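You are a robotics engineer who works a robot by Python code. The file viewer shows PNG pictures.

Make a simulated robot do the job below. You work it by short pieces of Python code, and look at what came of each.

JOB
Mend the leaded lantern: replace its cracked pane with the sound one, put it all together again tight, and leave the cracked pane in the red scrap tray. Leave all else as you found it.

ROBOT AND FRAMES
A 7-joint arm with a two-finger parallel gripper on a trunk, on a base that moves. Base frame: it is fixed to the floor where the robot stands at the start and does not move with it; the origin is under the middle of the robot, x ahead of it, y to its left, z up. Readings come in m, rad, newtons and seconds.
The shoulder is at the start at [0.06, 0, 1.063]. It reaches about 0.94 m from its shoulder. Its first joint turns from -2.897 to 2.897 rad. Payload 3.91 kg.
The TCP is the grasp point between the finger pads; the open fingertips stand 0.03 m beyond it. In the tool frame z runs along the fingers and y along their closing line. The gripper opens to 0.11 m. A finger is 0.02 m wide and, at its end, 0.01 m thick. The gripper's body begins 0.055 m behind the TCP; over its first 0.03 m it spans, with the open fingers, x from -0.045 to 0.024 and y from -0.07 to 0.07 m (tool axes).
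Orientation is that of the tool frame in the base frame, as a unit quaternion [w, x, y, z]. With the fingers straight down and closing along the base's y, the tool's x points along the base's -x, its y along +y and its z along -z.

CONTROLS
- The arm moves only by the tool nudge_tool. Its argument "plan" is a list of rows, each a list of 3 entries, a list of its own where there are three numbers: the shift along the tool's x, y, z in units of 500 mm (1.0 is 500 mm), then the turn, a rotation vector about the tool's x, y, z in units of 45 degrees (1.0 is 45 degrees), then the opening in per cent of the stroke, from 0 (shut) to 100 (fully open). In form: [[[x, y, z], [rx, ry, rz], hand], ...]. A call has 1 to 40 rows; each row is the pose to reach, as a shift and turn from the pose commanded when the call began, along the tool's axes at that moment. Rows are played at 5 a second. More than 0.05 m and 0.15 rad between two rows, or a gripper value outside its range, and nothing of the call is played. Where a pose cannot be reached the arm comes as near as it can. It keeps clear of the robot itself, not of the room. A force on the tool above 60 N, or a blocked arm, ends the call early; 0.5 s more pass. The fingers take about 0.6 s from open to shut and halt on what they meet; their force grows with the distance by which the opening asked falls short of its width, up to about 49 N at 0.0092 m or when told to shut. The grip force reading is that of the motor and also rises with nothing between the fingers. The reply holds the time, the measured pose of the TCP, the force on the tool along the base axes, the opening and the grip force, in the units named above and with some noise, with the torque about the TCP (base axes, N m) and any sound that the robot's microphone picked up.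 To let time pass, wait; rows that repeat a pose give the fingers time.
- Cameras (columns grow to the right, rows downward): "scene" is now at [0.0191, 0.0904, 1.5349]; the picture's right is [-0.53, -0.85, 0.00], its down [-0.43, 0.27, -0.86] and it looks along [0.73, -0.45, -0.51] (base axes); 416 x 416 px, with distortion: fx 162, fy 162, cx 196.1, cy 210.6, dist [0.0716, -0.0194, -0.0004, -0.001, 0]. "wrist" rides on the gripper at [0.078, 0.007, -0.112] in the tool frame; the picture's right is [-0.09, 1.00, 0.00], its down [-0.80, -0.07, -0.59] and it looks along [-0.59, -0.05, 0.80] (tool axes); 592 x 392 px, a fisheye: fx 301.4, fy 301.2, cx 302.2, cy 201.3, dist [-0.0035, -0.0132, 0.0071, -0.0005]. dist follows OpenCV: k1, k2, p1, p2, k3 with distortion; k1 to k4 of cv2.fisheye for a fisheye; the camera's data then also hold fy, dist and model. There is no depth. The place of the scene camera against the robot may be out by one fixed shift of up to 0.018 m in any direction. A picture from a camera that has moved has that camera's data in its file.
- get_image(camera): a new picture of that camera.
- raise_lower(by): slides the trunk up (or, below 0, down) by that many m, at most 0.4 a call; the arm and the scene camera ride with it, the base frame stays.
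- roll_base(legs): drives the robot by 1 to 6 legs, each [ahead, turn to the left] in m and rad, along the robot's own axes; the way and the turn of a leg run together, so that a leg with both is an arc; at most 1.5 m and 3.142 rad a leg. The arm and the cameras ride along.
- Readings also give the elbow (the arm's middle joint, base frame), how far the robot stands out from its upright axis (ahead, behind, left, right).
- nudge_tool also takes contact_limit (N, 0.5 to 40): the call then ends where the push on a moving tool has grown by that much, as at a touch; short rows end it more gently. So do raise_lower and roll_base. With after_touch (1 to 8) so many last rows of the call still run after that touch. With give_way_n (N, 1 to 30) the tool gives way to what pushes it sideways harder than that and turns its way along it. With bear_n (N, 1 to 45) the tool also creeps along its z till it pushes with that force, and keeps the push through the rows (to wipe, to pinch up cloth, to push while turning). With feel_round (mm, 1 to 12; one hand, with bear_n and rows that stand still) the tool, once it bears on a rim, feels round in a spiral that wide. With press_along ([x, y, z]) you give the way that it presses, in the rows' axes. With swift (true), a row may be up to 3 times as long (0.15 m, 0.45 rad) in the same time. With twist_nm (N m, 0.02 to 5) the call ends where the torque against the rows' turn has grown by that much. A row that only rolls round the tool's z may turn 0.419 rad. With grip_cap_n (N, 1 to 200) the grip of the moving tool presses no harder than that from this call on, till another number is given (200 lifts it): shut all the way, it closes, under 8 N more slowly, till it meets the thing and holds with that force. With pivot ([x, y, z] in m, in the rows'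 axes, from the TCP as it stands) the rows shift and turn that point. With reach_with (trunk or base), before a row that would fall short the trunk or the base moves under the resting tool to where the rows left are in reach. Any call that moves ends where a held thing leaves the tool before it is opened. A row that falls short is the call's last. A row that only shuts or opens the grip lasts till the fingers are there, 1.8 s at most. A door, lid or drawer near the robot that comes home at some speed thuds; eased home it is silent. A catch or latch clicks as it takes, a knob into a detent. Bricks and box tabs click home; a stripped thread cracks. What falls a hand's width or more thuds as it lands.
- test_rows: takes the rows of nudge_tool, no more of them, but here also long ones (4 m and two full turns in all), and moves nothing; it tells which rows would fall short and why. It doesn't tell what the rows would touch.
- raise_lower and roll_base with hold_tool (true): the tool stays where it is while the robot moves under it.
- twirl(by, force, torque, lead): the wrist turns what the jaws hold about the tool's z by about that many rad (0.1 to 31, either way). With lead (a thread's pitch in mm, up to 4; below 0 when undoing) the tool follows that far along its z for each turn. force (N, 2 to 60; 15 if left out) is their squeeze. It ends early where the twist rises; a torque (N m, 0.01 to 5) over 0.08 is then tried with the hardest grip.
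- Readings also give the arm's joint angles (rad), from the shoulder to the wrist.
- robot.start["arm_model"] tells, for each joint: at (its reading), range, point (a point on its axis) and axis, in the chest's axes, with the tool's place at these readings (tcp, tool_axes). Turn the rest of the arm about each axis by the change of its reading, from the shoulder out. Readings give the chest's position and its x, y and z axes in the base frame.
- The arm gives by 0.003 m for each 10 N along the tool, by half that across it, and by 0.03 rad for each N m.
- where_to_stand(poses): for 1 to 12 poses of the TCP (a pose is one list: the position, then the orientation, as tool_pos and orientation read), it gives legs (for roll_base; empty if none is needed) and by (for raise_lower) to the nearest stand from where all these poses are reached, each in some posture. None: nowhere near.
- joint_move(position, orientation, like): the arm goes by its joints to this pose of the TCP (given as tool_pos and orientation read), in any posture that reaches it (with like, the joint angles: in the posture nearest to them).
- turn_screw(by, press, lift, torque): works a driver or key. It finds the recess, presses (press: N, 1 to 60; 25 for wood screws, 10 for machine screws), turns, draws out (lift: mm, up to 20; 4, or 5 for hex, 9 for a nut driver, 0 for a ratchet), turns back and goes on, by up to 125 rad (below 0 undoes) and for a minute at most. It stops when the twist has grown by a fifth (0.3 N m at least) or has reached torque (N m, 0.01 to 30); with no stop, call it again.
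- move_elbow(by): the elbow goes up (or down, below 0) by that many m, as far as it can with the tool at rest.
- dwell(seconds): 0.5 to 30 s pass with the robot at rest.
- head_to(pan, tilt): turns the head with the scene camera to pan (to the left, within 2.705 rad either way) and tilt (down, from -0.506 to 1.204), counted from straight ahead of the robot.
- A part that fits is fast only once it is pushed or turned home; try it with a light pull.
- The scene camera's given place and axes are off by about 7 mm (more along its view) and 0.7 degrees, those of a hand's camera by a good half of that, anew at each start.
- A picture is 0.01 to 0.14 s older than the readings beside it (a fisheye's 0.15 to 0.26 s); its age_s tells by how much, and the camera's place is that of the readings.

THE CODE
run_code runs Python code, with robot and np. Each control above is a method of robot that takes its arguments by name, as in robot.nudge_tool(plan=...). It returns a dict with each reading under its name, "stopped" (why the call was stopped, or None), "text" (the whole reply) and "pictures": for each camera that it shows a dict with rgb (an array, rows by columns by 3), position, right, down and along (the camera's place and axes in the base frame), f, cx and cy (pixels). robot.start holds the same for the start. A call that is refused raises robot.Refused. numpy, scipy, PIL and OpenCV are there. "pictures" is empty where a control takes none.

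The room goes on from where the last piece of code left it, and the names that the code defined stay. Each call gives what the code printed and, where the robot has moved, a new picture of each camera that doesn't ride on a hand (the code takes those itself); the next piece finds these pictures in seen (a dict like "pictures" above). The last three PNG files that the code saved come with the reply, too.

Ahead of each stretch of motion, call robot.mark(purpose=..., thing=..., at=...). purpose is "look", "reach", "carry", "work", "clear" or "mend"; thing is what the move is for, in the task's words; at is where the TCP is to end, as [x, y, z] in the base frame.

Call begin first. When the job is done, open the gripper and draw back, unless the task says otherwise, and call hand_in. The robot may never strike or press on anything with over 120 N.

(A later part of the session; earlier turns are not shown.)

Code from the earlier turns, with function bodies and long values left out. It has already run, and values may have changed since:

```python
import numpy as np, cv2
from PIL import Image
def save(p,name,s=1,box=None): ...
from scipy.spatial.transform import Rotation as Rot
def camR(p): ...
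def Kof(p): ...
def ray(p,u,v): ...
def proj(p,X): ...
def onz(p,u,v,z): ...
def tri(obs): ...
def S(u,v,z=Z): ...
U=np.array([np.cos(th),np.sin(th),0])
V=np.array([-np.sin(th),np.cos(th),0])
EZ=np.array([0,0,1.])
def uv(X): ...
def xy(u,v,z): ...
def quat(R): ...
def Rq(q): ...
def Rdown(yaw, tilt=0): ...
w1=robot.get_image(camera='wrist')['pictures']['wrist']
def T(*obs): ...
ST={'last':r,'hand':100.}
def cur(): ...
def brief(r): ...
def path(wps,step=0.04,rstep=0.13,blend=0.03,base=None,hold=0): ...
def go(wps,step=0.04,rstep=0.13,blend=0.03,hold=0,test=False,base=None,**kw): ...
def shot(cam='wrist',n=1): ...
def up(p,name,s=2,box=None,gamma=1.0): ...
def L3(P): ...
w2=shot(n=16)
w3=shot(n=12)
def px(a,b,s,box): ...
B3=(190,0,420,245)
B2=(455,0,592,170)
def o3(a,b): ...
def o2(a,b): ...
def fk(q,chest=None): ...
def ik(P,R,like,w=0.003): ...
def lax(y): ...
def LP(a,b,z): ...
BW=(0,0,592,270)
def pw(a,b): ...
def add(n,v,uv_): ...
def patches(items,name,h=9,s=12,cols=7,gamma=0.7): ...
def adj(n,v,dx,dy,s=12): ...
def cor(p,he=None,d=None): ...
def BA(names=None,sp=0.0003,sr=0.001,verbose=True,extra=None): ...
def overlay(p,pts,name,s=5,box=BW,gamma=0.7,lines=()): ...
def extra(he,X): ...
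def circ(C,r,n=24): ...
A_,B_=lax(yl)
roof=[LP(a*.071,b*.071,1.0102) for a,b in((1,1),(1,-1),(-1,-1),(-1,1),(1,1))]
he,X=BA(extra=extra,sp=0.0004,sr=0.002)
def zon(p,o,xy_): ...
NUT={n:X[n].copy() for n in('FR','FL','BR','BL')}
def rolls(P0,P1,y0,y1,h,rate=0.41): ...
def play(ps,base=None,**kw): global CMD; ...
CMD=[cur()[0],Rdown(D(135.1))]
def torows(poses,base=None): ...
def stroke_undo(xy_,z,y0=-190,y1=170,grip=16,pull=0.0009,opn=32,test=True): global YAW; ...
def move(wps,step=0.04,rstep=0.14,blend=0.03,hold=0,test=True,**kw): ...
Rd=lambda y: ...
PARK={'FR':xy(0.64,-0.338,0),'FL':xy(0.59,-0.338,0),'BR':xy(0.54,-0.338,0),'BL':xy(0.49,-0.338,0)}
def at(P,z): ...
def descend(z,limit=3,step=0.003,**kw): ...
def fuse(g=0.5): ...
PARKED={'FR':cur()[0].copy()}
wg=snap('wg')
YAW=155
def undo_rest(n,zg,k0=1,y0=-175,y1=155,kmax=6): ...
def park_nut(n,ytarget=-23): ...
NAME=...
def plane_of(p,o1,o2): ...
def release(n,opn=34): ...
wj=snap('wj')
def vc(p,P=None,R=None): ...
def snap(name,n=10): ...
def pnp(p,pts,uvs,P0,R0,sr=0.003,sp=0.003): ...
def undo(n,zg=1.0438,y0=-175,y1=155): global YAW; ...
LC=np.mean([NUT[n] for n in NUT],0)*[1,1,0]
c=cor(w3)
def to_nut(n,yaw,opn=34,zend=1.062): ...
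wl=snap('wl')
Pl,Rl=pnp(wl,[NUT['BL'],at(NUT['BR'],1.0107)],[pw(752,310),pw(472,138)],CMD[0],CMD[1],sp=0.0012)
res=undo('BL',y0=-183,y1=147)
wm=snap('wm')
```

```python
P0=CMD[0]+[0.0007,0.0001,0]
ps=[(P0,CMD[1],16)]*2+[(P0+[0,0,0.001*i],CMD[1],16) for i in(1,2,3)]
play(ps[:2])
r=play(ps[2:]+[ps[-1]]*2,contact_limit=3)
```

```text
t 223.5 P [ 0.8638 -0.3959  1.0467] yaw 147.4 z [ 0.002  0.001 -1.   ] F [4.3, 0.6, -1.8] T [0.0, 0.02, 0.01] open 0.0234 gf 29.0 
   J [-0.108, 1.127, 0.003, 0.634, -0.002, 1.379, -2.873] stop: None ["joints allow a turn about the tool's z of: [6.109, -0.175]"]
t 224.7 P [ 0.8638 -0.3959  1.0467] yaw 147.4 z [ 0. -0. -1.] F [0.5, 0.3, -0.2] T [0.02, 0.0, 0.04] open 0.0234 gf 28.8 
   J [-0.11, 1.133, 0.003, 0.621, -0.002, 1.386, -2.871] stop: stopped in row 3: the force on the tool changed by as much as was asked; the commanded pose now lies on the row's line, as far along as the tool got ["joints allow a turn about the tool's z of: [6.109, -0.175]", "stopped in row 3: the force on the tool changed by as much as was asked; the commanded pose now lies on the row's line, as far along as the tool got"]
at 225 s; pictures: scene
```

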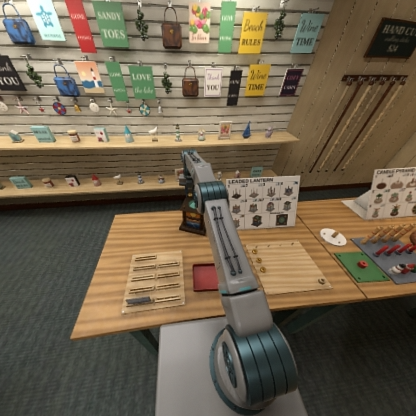

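```python
CMD[0]=at(NUT['BL'],1.0472); CMD[1]=Rd(147)
r=stroke_undo(NUT['BL'],1.0471,y0=-183,y1=147,pull=0.0012)
def park_nut(n,ytarget=-23):
    robot.mark(purpose='carry',thing=NAME[n],at=L3(at(PARK[n],0.889)))
    r=move([(at(CMD[0],1.068),None,None)],step=0.008,contact_limit=4)
    if r['stopped']: return r
    y0=YAW; f=lambda t:Rd(y0+(ytarget-y0)*t)
    front=LP(-0.13,-0.06,1.112)
    r=move([(at(NUT[n],1.116),f(0.05),None),(front,f(0.45),None),(at(PARK[n],0.96),f(0.95),None),(at(PARK[n],0.897),f(1),None)],blend=0.015)
    r=descend(0.884,limit=2.5)
    PARKED[n]=cur()[0].copy(); fuse(0.4)
    return r
if r['mean force'][2]>-1: 
    r=park_nut('BL'); wn=snap('wn'); up(wn,'a.png',2.6,BW,0.8)
```

```text
t 232.6 P [ 0.864  -0.3955  1.0483] yaw 147.0 z [ 0.001  0.002 -1.   ] F [0.8, 0.3, 0.0] T [-0.01, -0.03, 0.0] open 0.0244 gf 36.1 
   J [-0.106, 1.127, 0.017, 0.63, -0.014, 1.381, -2.861] stop: None ['mean force: [-0.17, 0.05, -0.06]', "joints allow a turn about the tool's z of: [6.109, -0.175]"]
t 234.0 P [ 0.8626 -0.3958  1.0671] yaw 146.9 z [-0.001  0.002 -1.   ] F [0.1, -0.3, -0.6] T [-0.01, -0.01, -0.02] open 0.0244 gf 36.0 
   J [-0.105, 1.122, 0.019, 0.59, -0.016, 1.429, -2.861] stop: None ["joints allow a turn about the tool's z of: [6.109, -0.175]"]
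t 239.2 P [ 0.4411 -0.6113  0.8944] yaw -23.0 z [ 0.002 -0.    -1.   ] F [0.4, -0.2, -0.2] T [-0.01, 0.02, 0.05] open 0.0244 gf 35.6 
   J [0.25, 0.866, -0.487, 1.85, 0.686, 0.599, -1.183] stop: None ["joints allow a turn about the tool's z of: [4.538, -3.316]"]
t 240.5 P [ 0.4409 -0.6119  0.8872] yaw -23.0 z [ 0.002 -0.    -1.   ] F [0.6, 0.2, 1.4] T [0.0, -0.02, -0.03] open 0.0244 gf 35.8 
   J [0.257, 0.878, -0.476, 1.847, 0.691, 0.59, -1.187] stop: stopped in row 4: the force on the tool changed by as much as was asked; the commanded pose now lies on the row's line, as far along as the tool got ["joints allow a turn about the tool's z of: [4.538, -3.316]", "stopped in row 4: the force on the tool changed by as much as was asked; the commanded pose now lies on the row's line, as far along as the tool got"]
   err mm [ 1.8 -1.3  0. ] mrad [-0.4 -2.   0.8]
at 241 s; pictures: scene, a.png
```

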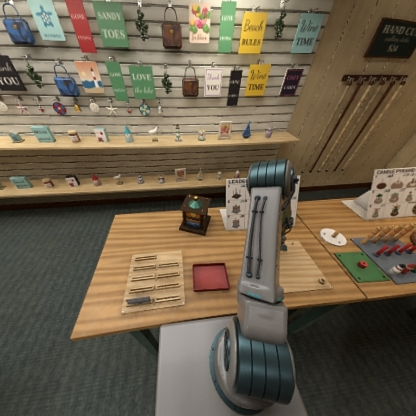

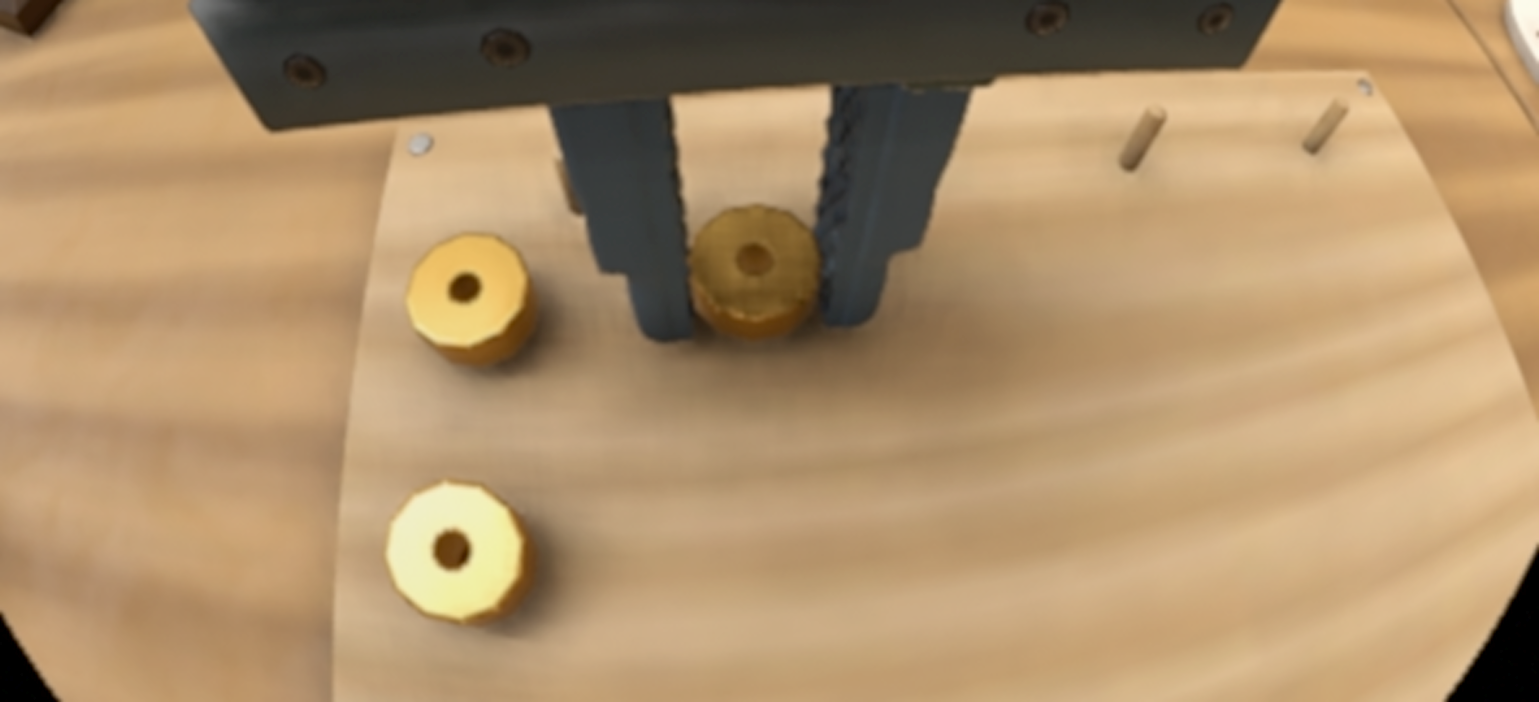

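```python
c=vc(wn); ZB=0.855
print('pins',uv(onz(c,*pw(1128,163),ZB)),uv(onz(c,*pw(1311,147),ZB)),uv(onz(c,*pw(577,208),ZB)))
print('nuts',uv(onz(c,*pw(465,287),ZB+.015)),uv(onz(c,*pw(452,550),ZB+.015)),uv(onz(c,*pw(754,258),ZB+.015)))
print('socket',uv(onz(cor(w1),546/2,206/2,0.87)),'board',[uv(onz(cor(w1),a/2,b/2,ZB)) for a,b in((512,179),(803,158))])
release('BL')
robot.mark(purpose='reach',thing='roof of the lantern',at=L3(at(LC,1.069)))
P0=CMD[0].copy(); YL=-45.6
r=move([(at(P0,0.93),Rd(-24),36),(LP(-0.13,-0.06,1.115),Rd(-40),36),(at(LC,1.125),Rd(YL),36),(at(LC,1.105),Rd(YL),36)],blend=0.015,hold=1); fuse(0.3)
wo=snap('wo'); overlay(vc(wo),[NUT[n] for n in NUT]+[at(LC,1.065)],'a.png',4,(140,40,470,260),0.7,lines=[roof])
```

```text
pins [ 0.6659 -0.4911  0.855 ] [ 0.6658 -0.5576  0.855 ] [ 0.6659 -0.3582  0.855 ]
nuts [ 0.6391 -0.3393  0.87  ] [ 0.5885 -0.3398  0.87  ] [ 0.6409 -0.3952  0.87  ]
socket [ 0.4685 -0.5723  0.87  ] board [array([ 0.4394, -0.6043,  0.855 ]), array([ 0.4411, -0.3078,  0.855 ])]
t 241.1 P [ 0.4409 -0.6119  0.8871] yaw -23.0 z [ 0.     0.002 -1.   ] F [-0.2, -0.8, -0.1] T [0.02, 0.0, 0.01] open 0.0374 gf 0.0 
   J [0.257, 0.878, -0.476, 1.847, 0.691, 0.59, -1.187] stop: None ['mean force: [0.34, -0.08, 0.2]', "joints allow a turn about the tool's z of: [4.538, -3.316]"]
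t 244.9 P [ 0.7922 -0.3941  1.1055] yaw -45.5 z [-0.002 -0.004 -1.   ] F [0.6, 0.3, -0.7] T [0.01, 0.0, 0.01] open 0.0395 gf 0.1 
   J [-0.426, 0.902, -0.719, 1.094, 0.559, 1.326, 0.166] stop: None ["joints allow a turn about the tool's z of: [2.967, -3.491]"]
   err mm [0.4 0.1 0.5] mrad [-3.7  1.6  1.1]
at 245 s; pictures: scene, a.png
```

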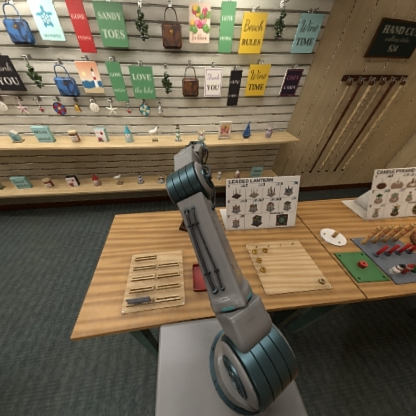

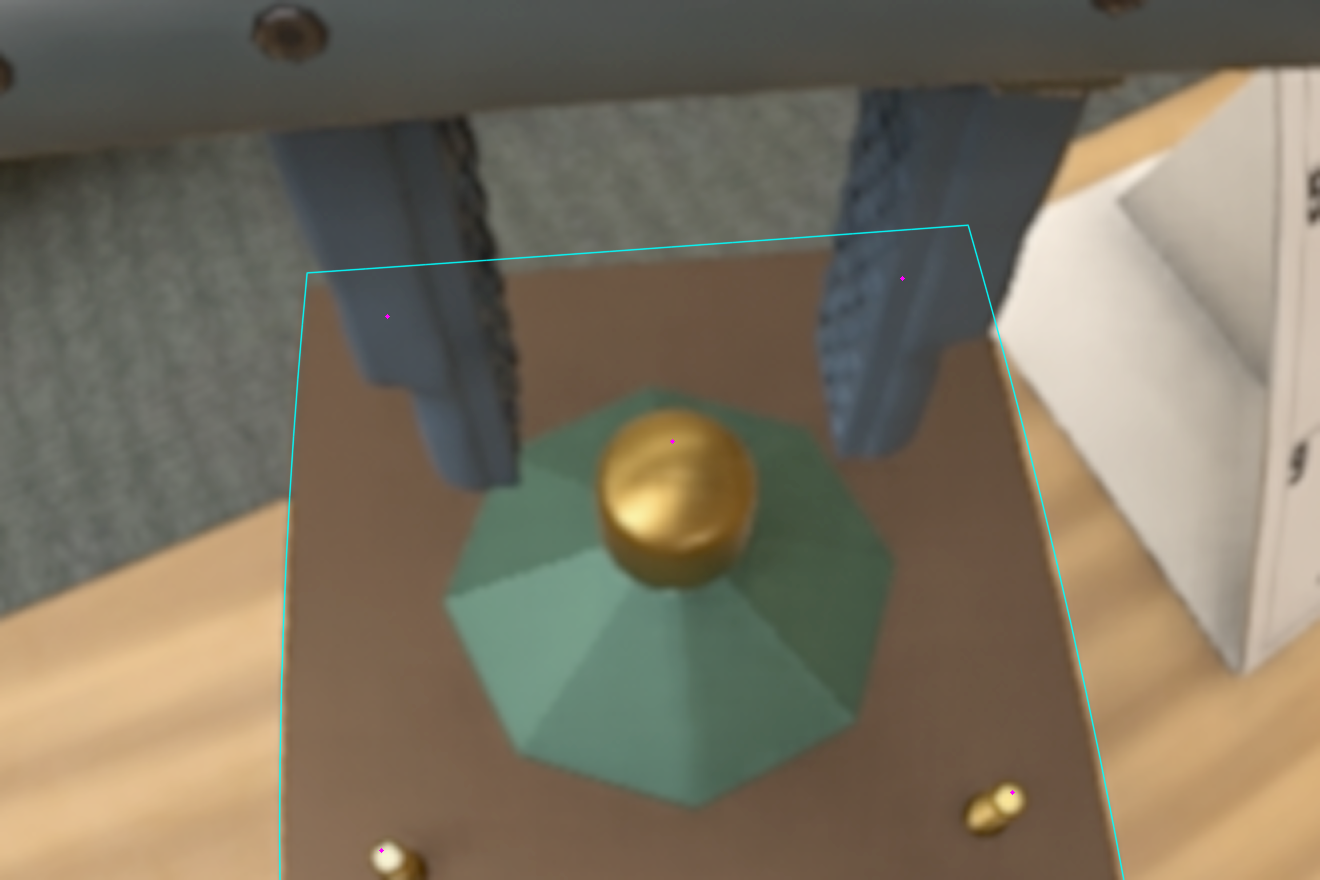

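```python
BO=(140,40,470,260); po=lambda a,b:px(a,b,4,BO)
Po,Ro=pnp(wo,[X['cone1'],X['cone2'],X['cone3'],X['cardBL']],[po(694,808),po(857,719),po(895,567),po(1242,676)],CMD[0],CMD[1],sp=0.0015)
c=vc(wo,Po,Ro); print('rod tops',zon(c,po(1009,799),NUT['FR']),zon(c,po(388,858),NUT['FL']),NUT['FR'],NUT['FL'])
CMD[0]=0.5*(Po+CMD[0])
Pk=at(LC,1.0695)
play(path([(Pk,Rd(YL),32)],step=0.015,base=tuple(CMD),hold=1)+[(Pk,Rd(YL),0)]*3)
wp_=snap('wp'); overlay(vc(wp_),[NUT[n] for n in NUT],'a.png',3,(100,0,520,260),0.7,lines=[roof])
```

```text
pnp d mm [ 1.3 -0.8  3.8] mrad [-0.5 -0.  -1.1] res [-0.1 -0.   0.6 -1.  -0.6  1.3 -0.  -0.1]
rod tops [ 0.7224 -0.3938  1.0267] [ 0.7928 -0.3249  1.0271] [ 0.7217 -0.3935  1.0256] [ 0.7926 -0.3244  1.0256]
t 247.1 P [ 0.7914 -0.3949  1.0686] yaw -45.5 z [-0.001 -0.002 -1.   ] F [0.8, 0.2, 0.4] T [0.01, -0.02, -0.01] open 0.0229 gf 49.6 
   J [-0.438, 0.939, -0.723, 1.148, 0.597, 1.255, 0.136] stop: None ['mean force: [0.07, 0.21, 0.15]', "joints allow a turn about the tool's z of: [3.142, -3.84]"]
at 247 s; pictures: scene, a.png
```

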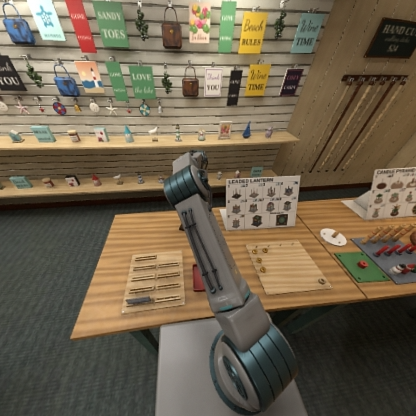

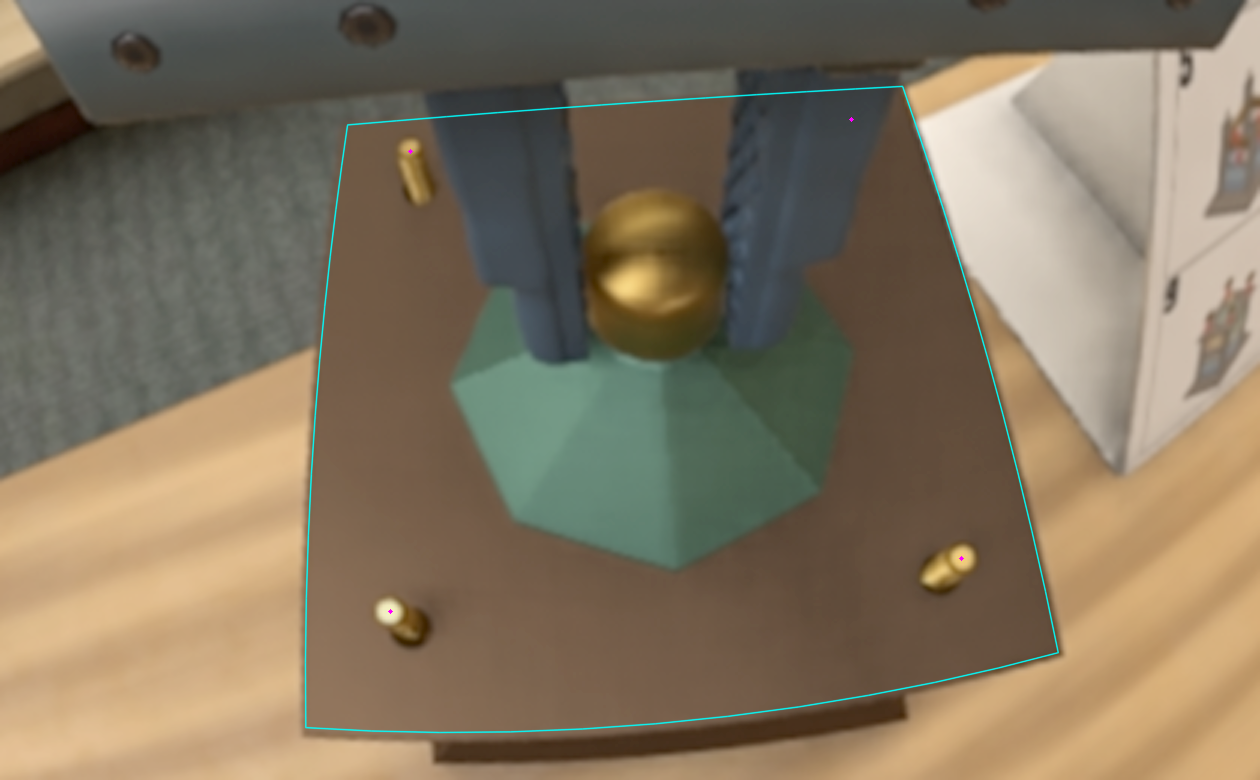

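```python
ROOFPARK=xy(0.565,-0.49,0)
robot.mark(purpose='carry',thing='roof of the lantern',at=L3(at(ROOFPARK,0.917)))
r=move([(at(LC,1.10),None,None)],step=0.008,contact_limit=9,hold=2)
wq=snap('wq'); overlay(vc(wq),[NUT[n] for n in NUT],'a.png',3,(100,0,520,260),0.7,lines=[[p+[0,0,CMD[0][2]-1.0695] for p in roof]])
```

```text
t 249.2 P [ 0.7919 -0.3951  1.1004] yaw -45.5 z [-0.001 -0.002 -1.   ] F [0.2, 0.8, -2.7] T [0.03, 0.0, 0.01] open 0.0229 gf 48.3 
   J [-0.433, 0.909, -0.73, 1.11, 0.574, 1.314, 0.154] stop: None ['mean force: [-0.3, -0.16, -3.35]', "joints allow a turn about the tool's z of: [2.967, -3.491]"]
at 249 s; pictures: scene, a.png
```

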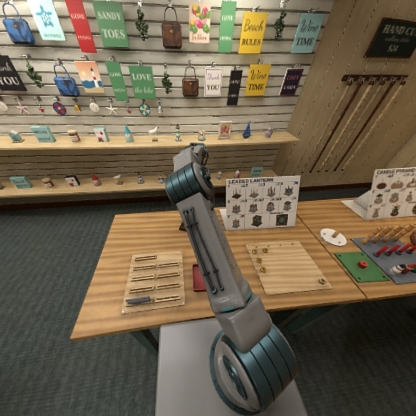

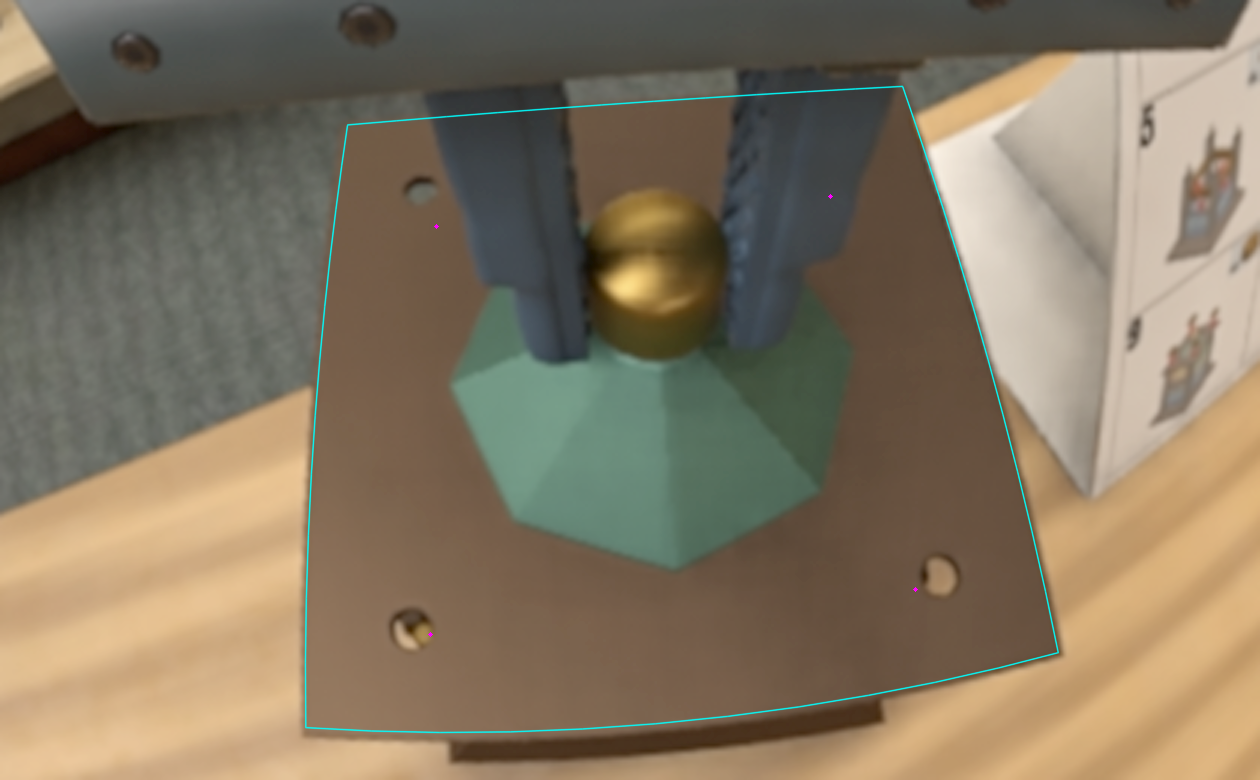

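```python
r=move([(at(LC,1.12),None,None),(xy(0.72,-0.14,1.12),Rd(-40),None),(at(ROOFPARK,1.0),Rd(-24),None),(at(ROOFPARK,0.945),Rd(-22.6),None)],step=0.035,blend=0.025,hold=1); fuse(0.3)
wr=snap('wr'); up(wr,'a.png',2.6,BW,0.8)
```

```text
t 253.7 P [ 0.3333 -0.669   0.9413] yaw -22.8 z [-0.001  0.006 -1.   ] F [-0.1, -0.1, -3.0] T [-0.01, -0.01, -0.01] open 0.0229 gf 49.4 
   J [0.44, 0.801, -0.567, 1.824, 0.635, 0.709, -1.381] stop: None ["joints allow a turn about the tool's z of: [4.712, -2.967]"]
   err mm [-0.   0.5 -3.7] mrad [ 6.3  0.8 -4.3]
at 254 s; pictures: scene, a.png
```

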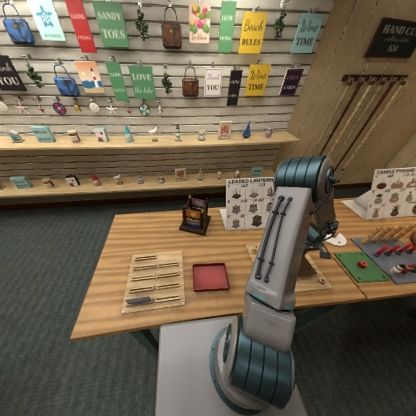

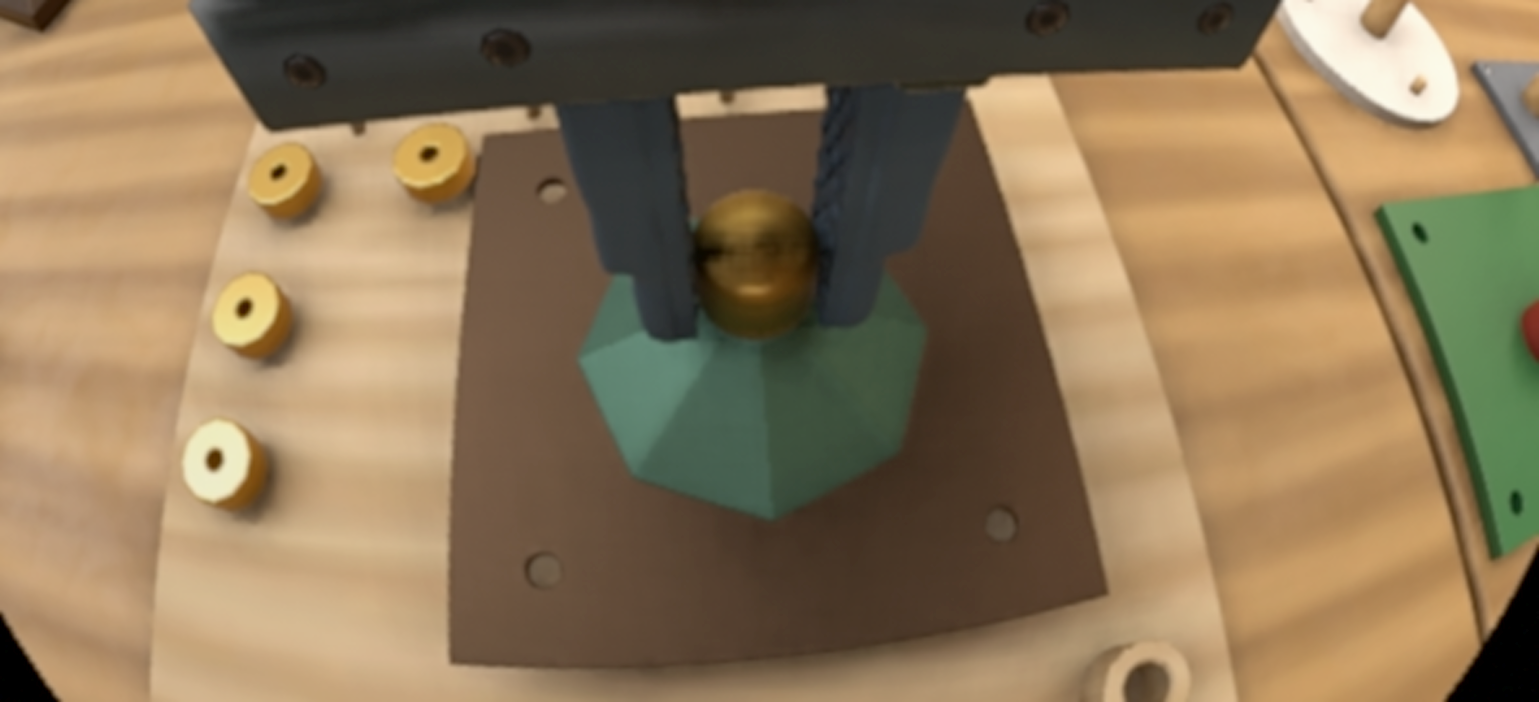

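```python
move([(at(ROOFPARK,0.926),None,None)],step=0.02)
r=descend(0.908,limit=4)
ws=snap('ws'); RPK=(CMD[0].copy(),CMD[1].copy())
if r['stopped']:
    robot.mark(purpose='clear',thing='roof of the lantern',at=L3(at(CMD[0],0.97)))
    play([(CMD[0],CMD[1],36)])
    YP=YL+90
    robot.mark(purpose='reach',thing='picture pane above the cracked pane',at=L3(LP(-0.0495,0,1.02)))
    P0=CMD[0].copy()
    r=move([(at(P0,0.975),Rd(-22),36),(LP(-0.2,-0.1,1.08),Rd(15),30),(LP(-0.0495,0,1.10),Rd(YP),24)],blend=0.02,hold=1); fuse(0.3)
    wt=snap('wt'); up(wt,'a.png',4,(140,20,470,260),0.6)
```

```text
t 254.5 P [ 0.3326 -0.6696  0.9244] yaw -22.8 z [-0.001  0.006 -1.   ] F [0.4, 0.2, -3.8] T [-0.02, -0.04, 0.01] open 0.0229 gf 48.8 
   J [0.459, 0.831, -0.541, 1.82, 0.653, 0.679, -1.395] stop: None ["joints allow a turn about the tool's z of: [4.712, -2.967]"]
t 255.9 P [ 0.3332 -0.67    0.9191] yaw -23.0 z [-0.001  0.004 -1.   ] F [-1.1, 0.7, -3.4] T [-0.07, -0.03, 0.02] open 0.0229 gf 48.9 
   J [0.464, 0.841, -0.532, 1.819, 0.656, 0.668, -1.396] stop: stopped in row 4: the force on the tool changed by as much as was asked; the commanded pose now lies on the row's line, as far along as the tool got ["joints allow a turn about the tool's z of: [4.712, -2.967]", "stopped in row 4: the force on the tool changed by as much as was asked; the commanded pose now lies on the row's line, as far along as the tool got"]
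t 256.4 P [ 0.3336 -0.6697  0.9189] yaw -22.8 z [ 0.     0.002 -1.   ] F [0.0, -0.2, -0.1] T [0.02, -0.01, 0.02] open 0.0399 gf 0.2 
   J [0.463, 0.84, -0.532, 1.82, 0.656, 0.667, -1.396] stop: None ['mean force: [-0.07, 0.18, -0.64]', "joints allow a turn about the tool's z of: [4.712, -2.967]"]
t 261.0 P [ 0.758  -0.3584  1.0999] yaw 44.6 z [ 0.001 -0.002 -1.   ] F [0.0, -0.3, 0.4] T [-0.01, -0.02, 0.02] open 0.027 gf 0.0 
   J [-0.33, 0.7, -0.347, 1.344, 0.243, 1.138, -1.232] stop: None ["joints allow a turn about the tool's z of: [4.712, -2.443]"]
   err mm [ 0.9  0.5 -0.1] mrad [-1.9 -0.8  2.8]
at 261 s; pictures: scene, a.png
```

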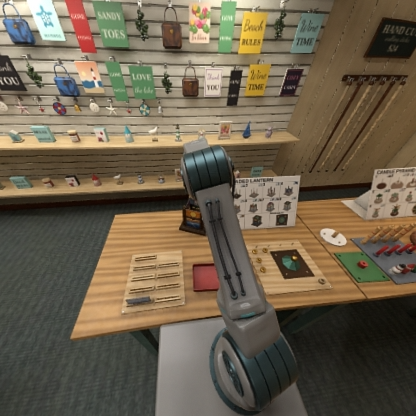

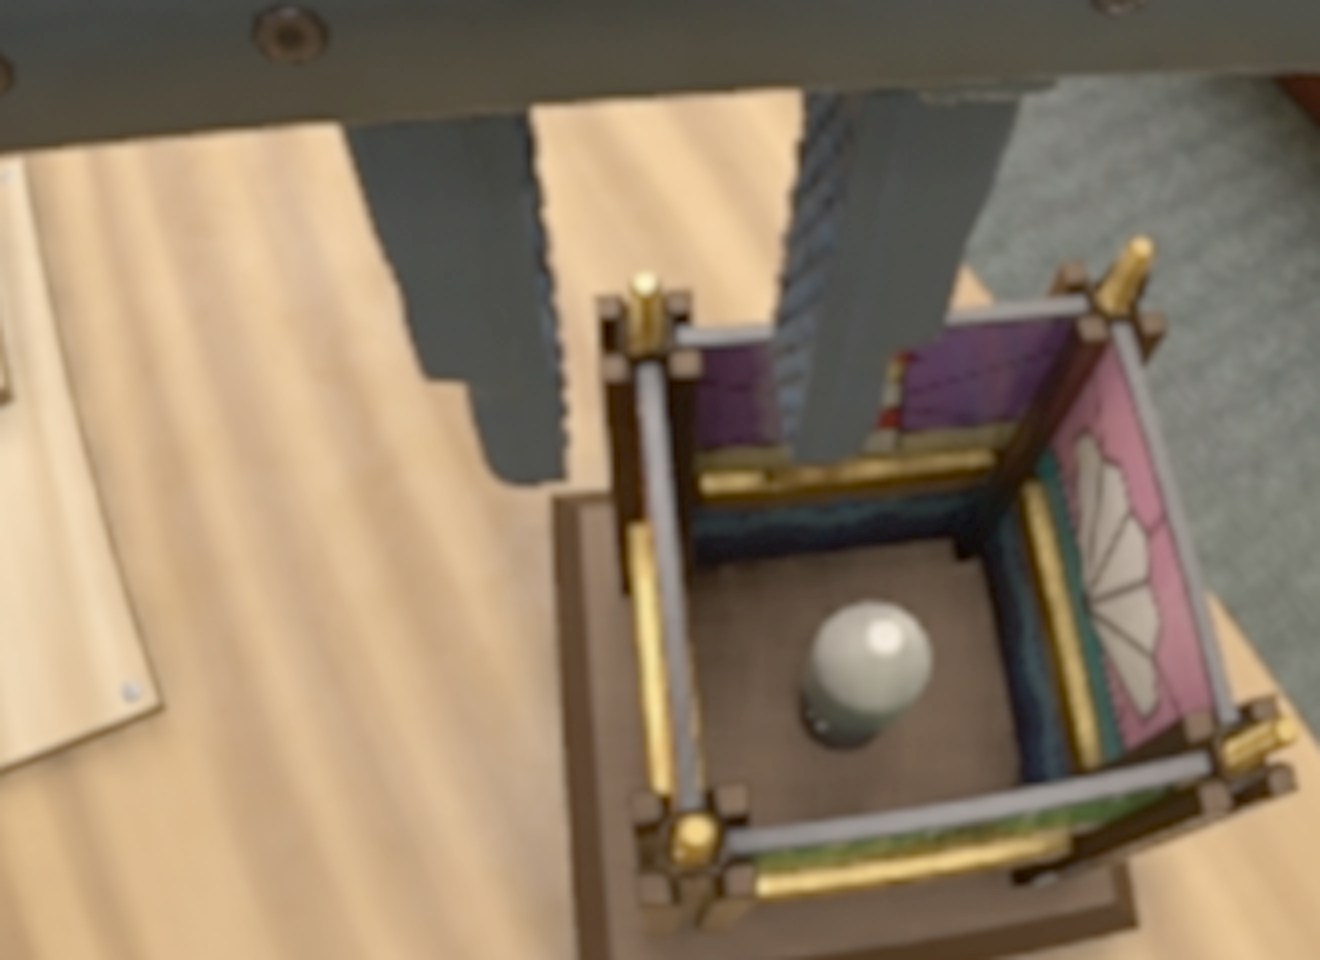

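```python
wt=snap('wt',24)
BT=(140,20,470,260); pt=lambda a,b:px(a,b,4,BT)
Pt,Rt=pnp(wt,[NUT['FR'],NUT['FL'],NUT['BL'],NUT['BR']],[pt(696,832),pt(645,285),pt(1141,247),pt(1287,730)],CMD[0],CMD[1],sp=0.0015)
ct=vc(wt,Pt,Rt)
def lc(P): return np.array([(P-LC)@A_,(P-LC)@B_,P[2]])*1000
def ortho(c,z,a0,a1,b0,b1,res=0.0001,gamma=0.55,grid=0.005,O=None,A=None,B=None):
    O=LC if O is None else O;A=A_ if A is None else A;B=B_ if B is None else B
    a=np.arange(a0,a1,res); b=np.arange(b1,b0,-res); aa,bb=np.meshgrid(a,b)
    Pp=at(O,z)+aa[...,None]*A+bb[...,None]*B
    q=proj(c,Pp.reshape(-1,3)).reshape(len(b),len(a),2).astype(np.float32)
    im=cv2.remap(c['rgb'],q[...,0],q[...,1],cv2.INTER_CUBIC); im=np.ascontiguousarray((255*(im/255.)**gamma).astype(np.uint8))
    for g in np.arange(np.ceil(a0/grid),a1/grid):
        x=int(round((g*grid-a0)/res)); cv2.line(im,(x,0),(x,8),(0,255,255),1); cv2.putText(im,'%d'%round(g*grid*1000),(x-12,22),0,0.4,(0,255,255),1)
        for h in np.arange(np.ceil(b0/grid),b1/grid): cv2.circle(im,(x,int(round((b1-h*grid)/res))),1,(0,255,255),-1)
    for h in np.arange(np.ceil(b0/grid),b1/grid):
        y=int(round((b1-h*grid)/res)); cv2.putText(im,'%d'%round(h*grid*1000),(0,y+4),0,0.4,(0,255,255),1)
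    return im
Image.fromarray(ortho(ct,1.0075,-0.07,0.07,-0.07,0.07,0.000125)).save('a.png')
# front face from the earlier front picture
def vortho(c,a,b0,b1,z0,z1,res=0.000125,gamma=0.55,grid=0.01):
    return ortho(dict(c),0,b0,b1,z0,z1,res,gamma,grid,O=LC+a*A_,A=-B_,B=EZ)
Image.fromarray(vortho(cor(w3),-0.052,-0.07,0.07,0.865,1.015,0.00014)).save('b.png')
```

```text
pnp d mm [ 0.4 -0.2  0.6] mrad [-0.7  0.1  2.9] res [-0.  -0.2  0.   0.   0.1 -0.1 -0.1  0.3]
at 261 s; pictures: a.png, b.png
```

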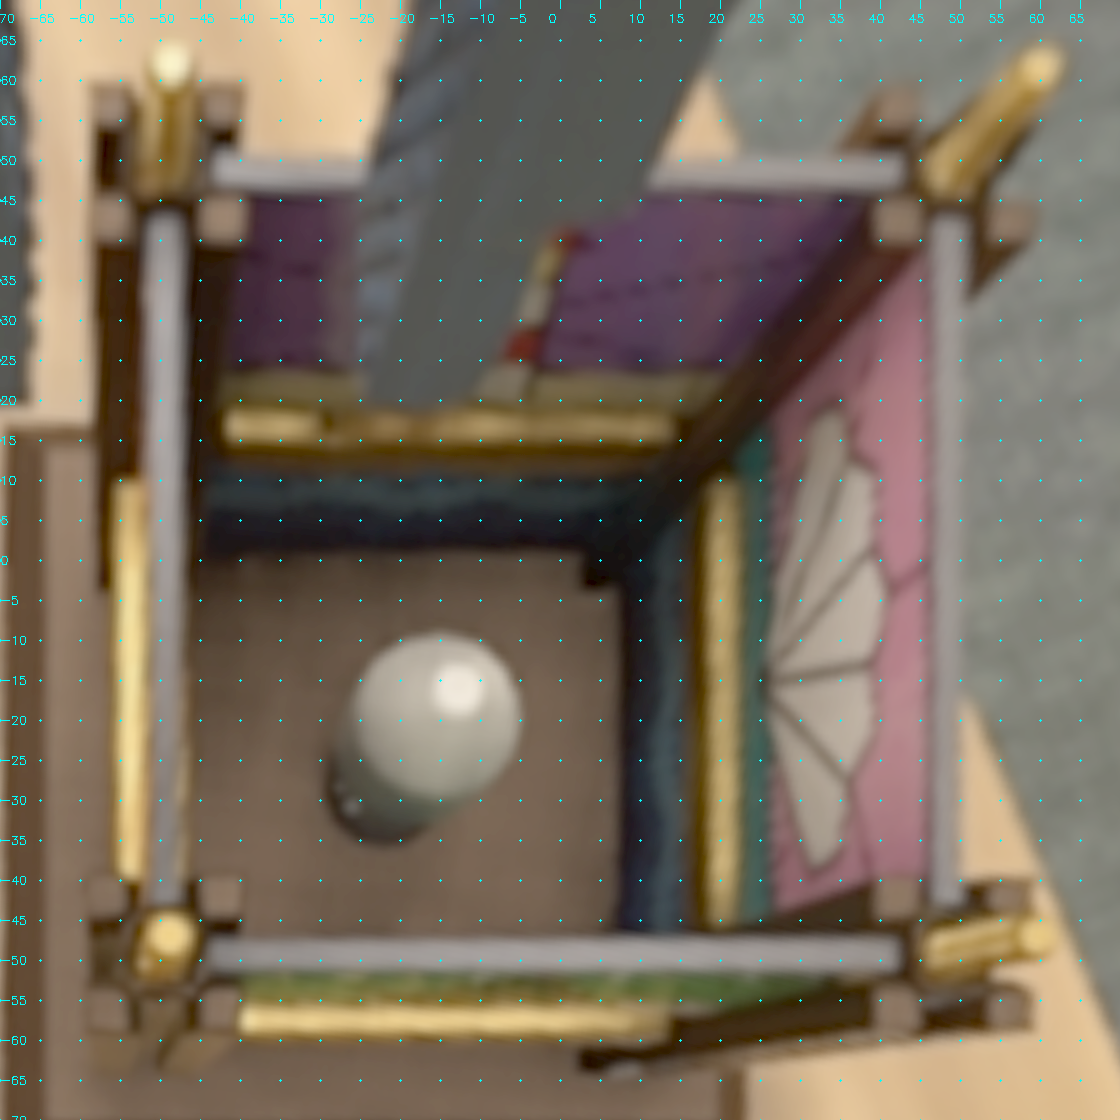

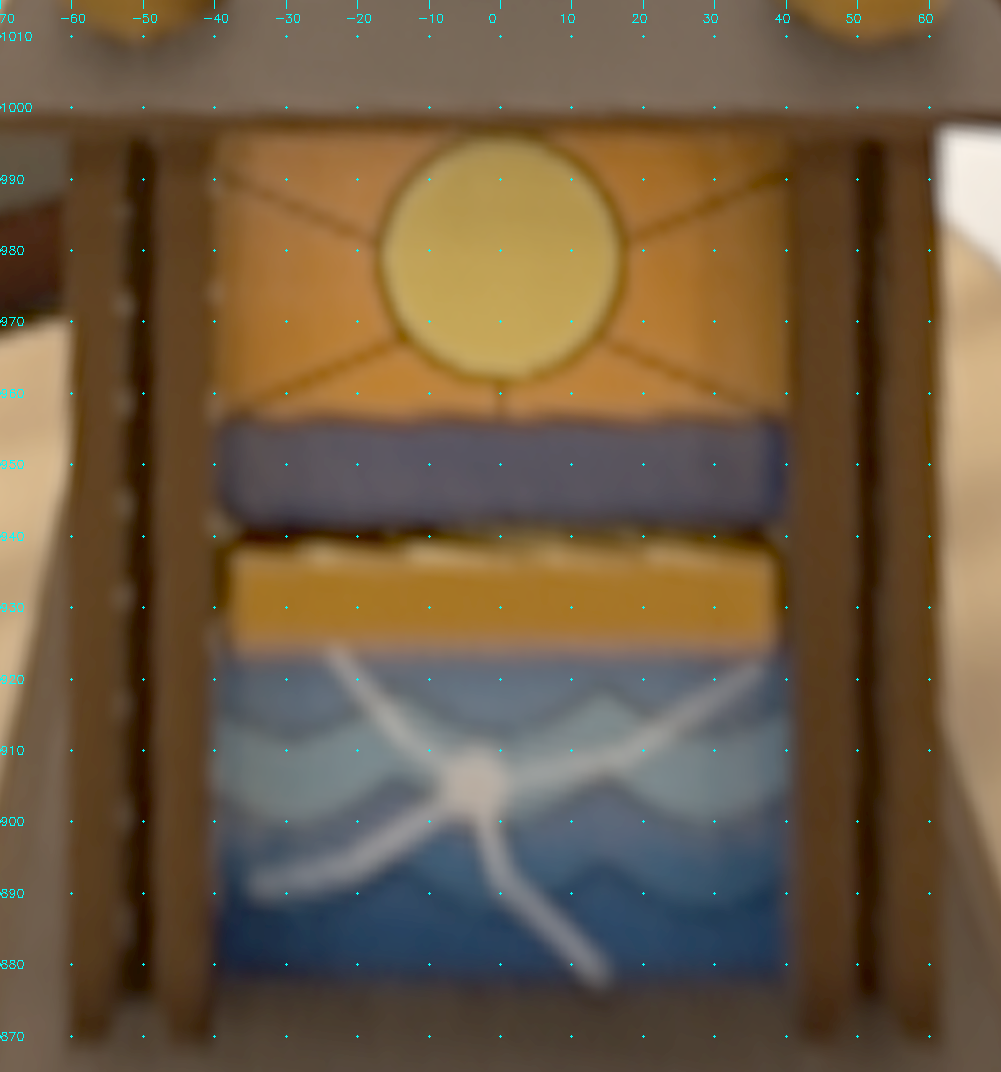

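```python
O0=np.zeros(3)
ims=[ortho(c,0.867,0.43,0.72,0.04,0.33,0.0005,0.9,0.02,O=O0,A=U,B=V) for c in(cor(wg),cor(wj),cor(w1),cor(wl))]
Image.fromarray(np.vstack([np.hstack(ims[:2]),np.hstack(ims[2:])])).save('a.png')
up(wj,'b.png',9,(20,170,150,270),0.9)
```

```text
at 261 s; pictures: a.png, b.png
```

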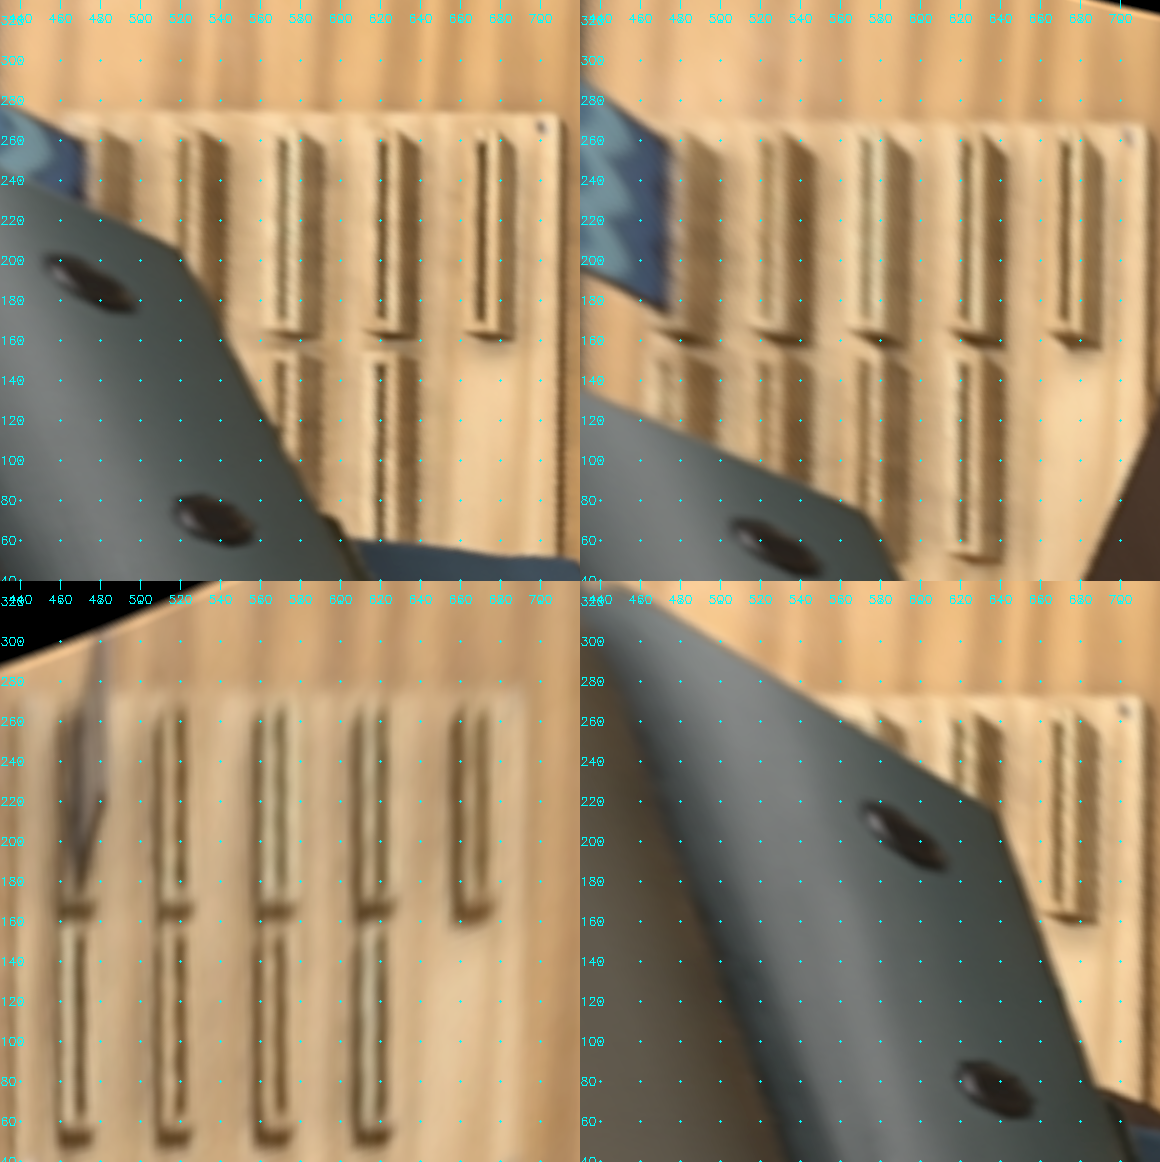

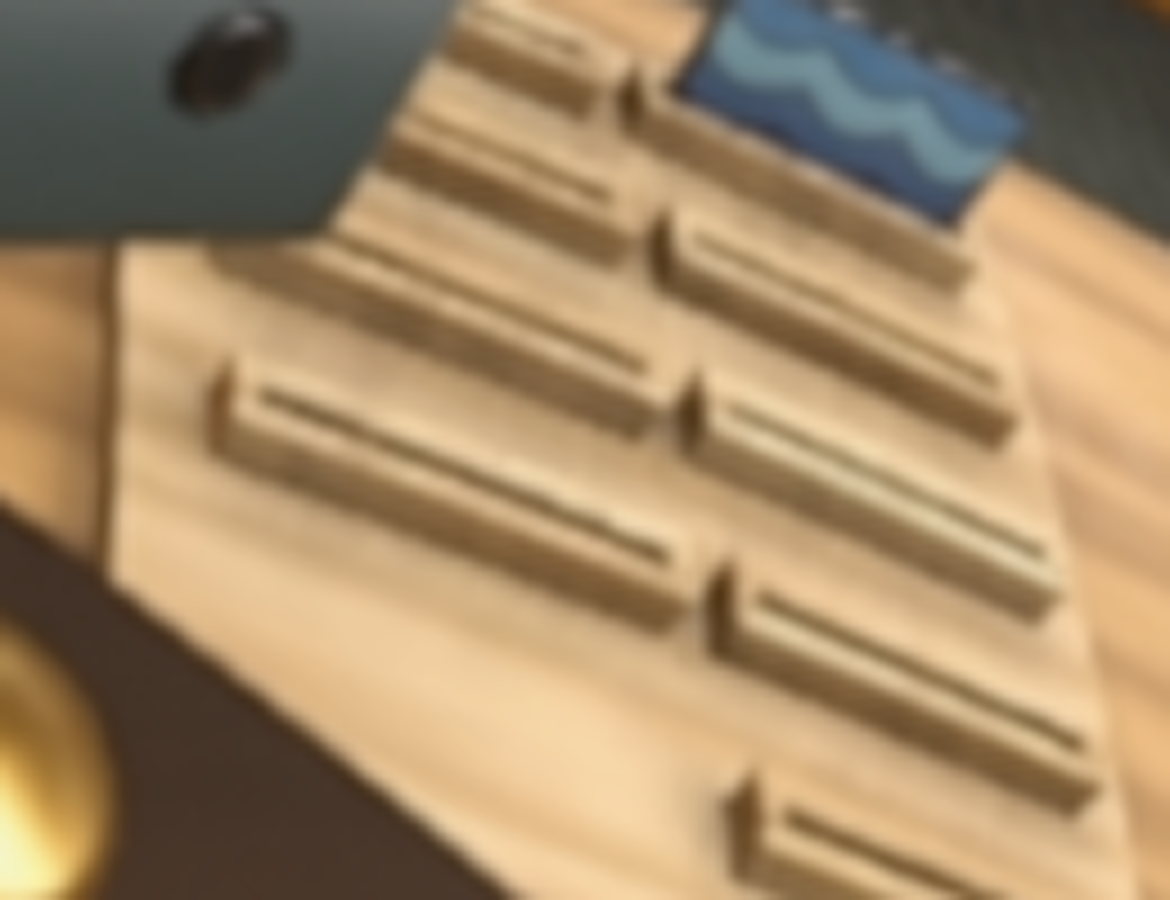

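```python
CMD[0]=Pt.copy(); CMD[1]=Rot.from_rotvec(0.5*Rot.from_matrix(Rt@CMD[1].T).as_rotvec()).as_matrix()@CMD[1]
AP=-0.0493; RP=Rd(YP)
Ps=LP(AP,0,1.017)
play(path([(Ps+[0,0,0.04],RP,20),(Ps,RP,18)],step=0.025,base=tuple(CMD),hold=1))
wu=snap('wu'); up(wu,'b.png',4,BT,0.6)
```

```text
t 262.4 P [ 0.7564 -0.3562  1.0179] yaw 44.6 z [ 0.002 -0.004 -1.   ] F [0.1, 0.4, 0.1] T [0.01, 0.02, 0.0] open 0.02 gf 0.0 
   J [-0.326, 0.796, -0.33, 1.424, 0.283, 0.967, -1.26] stop: None ["joints allow a turn about the tool's z of: [4.712, -2.443]"]
at 262 s; pictures: scene, b.png
```

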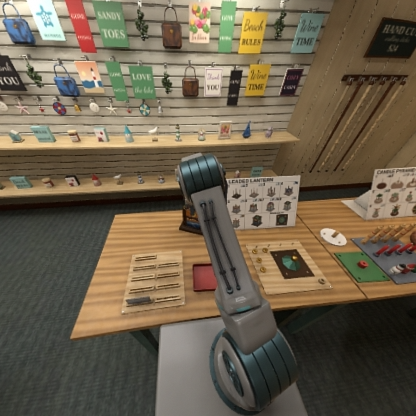

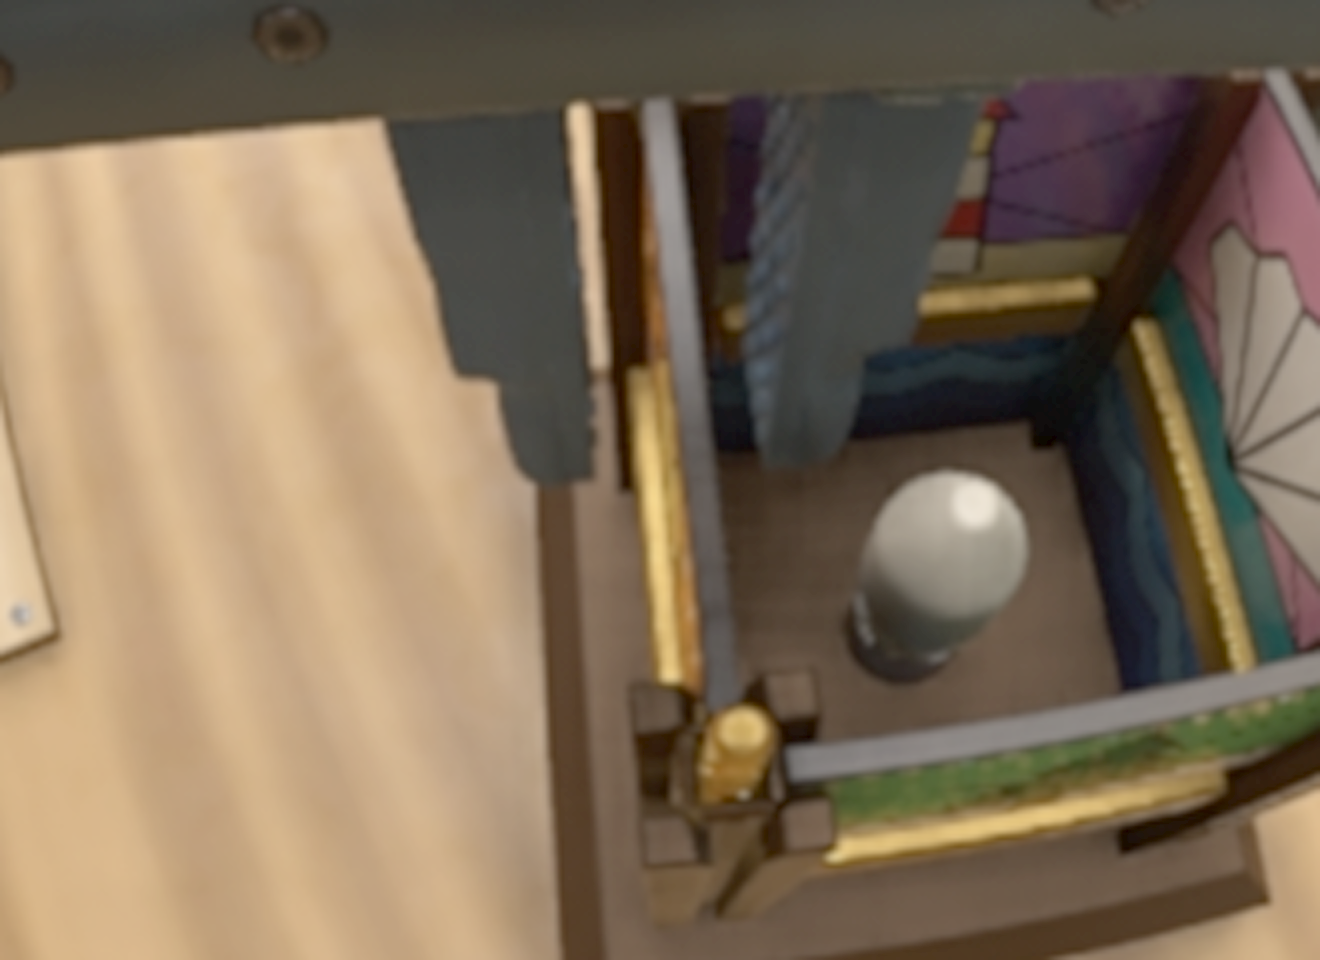

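```python
play([(Ps,RP,1)]*3)
wv=snap('wv')
SLOT=xy(0.57,0.105,0)
robot.mark(purpose='carry',thing='picture pane above the cracked pane',at=L3(at(SLOT,0.932)))
if ST['last']['opening']>0.002:
    r=move([(Ps+[0,0,0.078],None,None)],step=0.012,contact_limit=6,hold=2)
    ww=snap('ww')
    a=ortho(vc(wv),1.0065,-0.065,-0.03,-0.065,0.04,0.0001); b=ortho(vc(ww),1.0065,-0.065,-0.03,-0.065,0.04,0.0001);c=ortho(vc(ww),1.0065+0.078,-0.065,-0.03,-0.065,0.04,0.0001)
    Image.fromarray(np.hstack([a,b,c])).save('a.png'); up(ww,'b.png',4,BT,0.6)
```

```text
t 263.3 P [ 0.7567 -0.3565  1.0178] yaw 44.4 z [ 0.001 -0.002 -1.   ] F [0.8, 0.4, -0.6] T [-0.02, -0.03, -0.02] open 0.003 gf 49.4 
   J [-0.326, 0.796, -0.33, 1.424, 0.283, 0.967, -1.258] stop: None ['mean force: [0.81, -0.39, 0.03]', "joints allow a turn about the tool's z of: [4.712, -2.443]"]
t 267.1 P [ 0.7569 -0.359   1.0966] yaw 44.6 z [ 0.001 -0.002 -1.   ] F [0.0, 0.2, -1.0] T [0.0, -0.01, 0.0] open 0.003 gf 48.9 
   J [-0.344, 0.707, -0.368, 1.353, 0.26, 1.127, -1.244] stop: None ['mean force: [-0.1, -0.02, -0.65]', "joints allow a turn about the tool's z of: [4.712, -2.443]"]
at 267 s; pictures: scene, a.png, b.png
```

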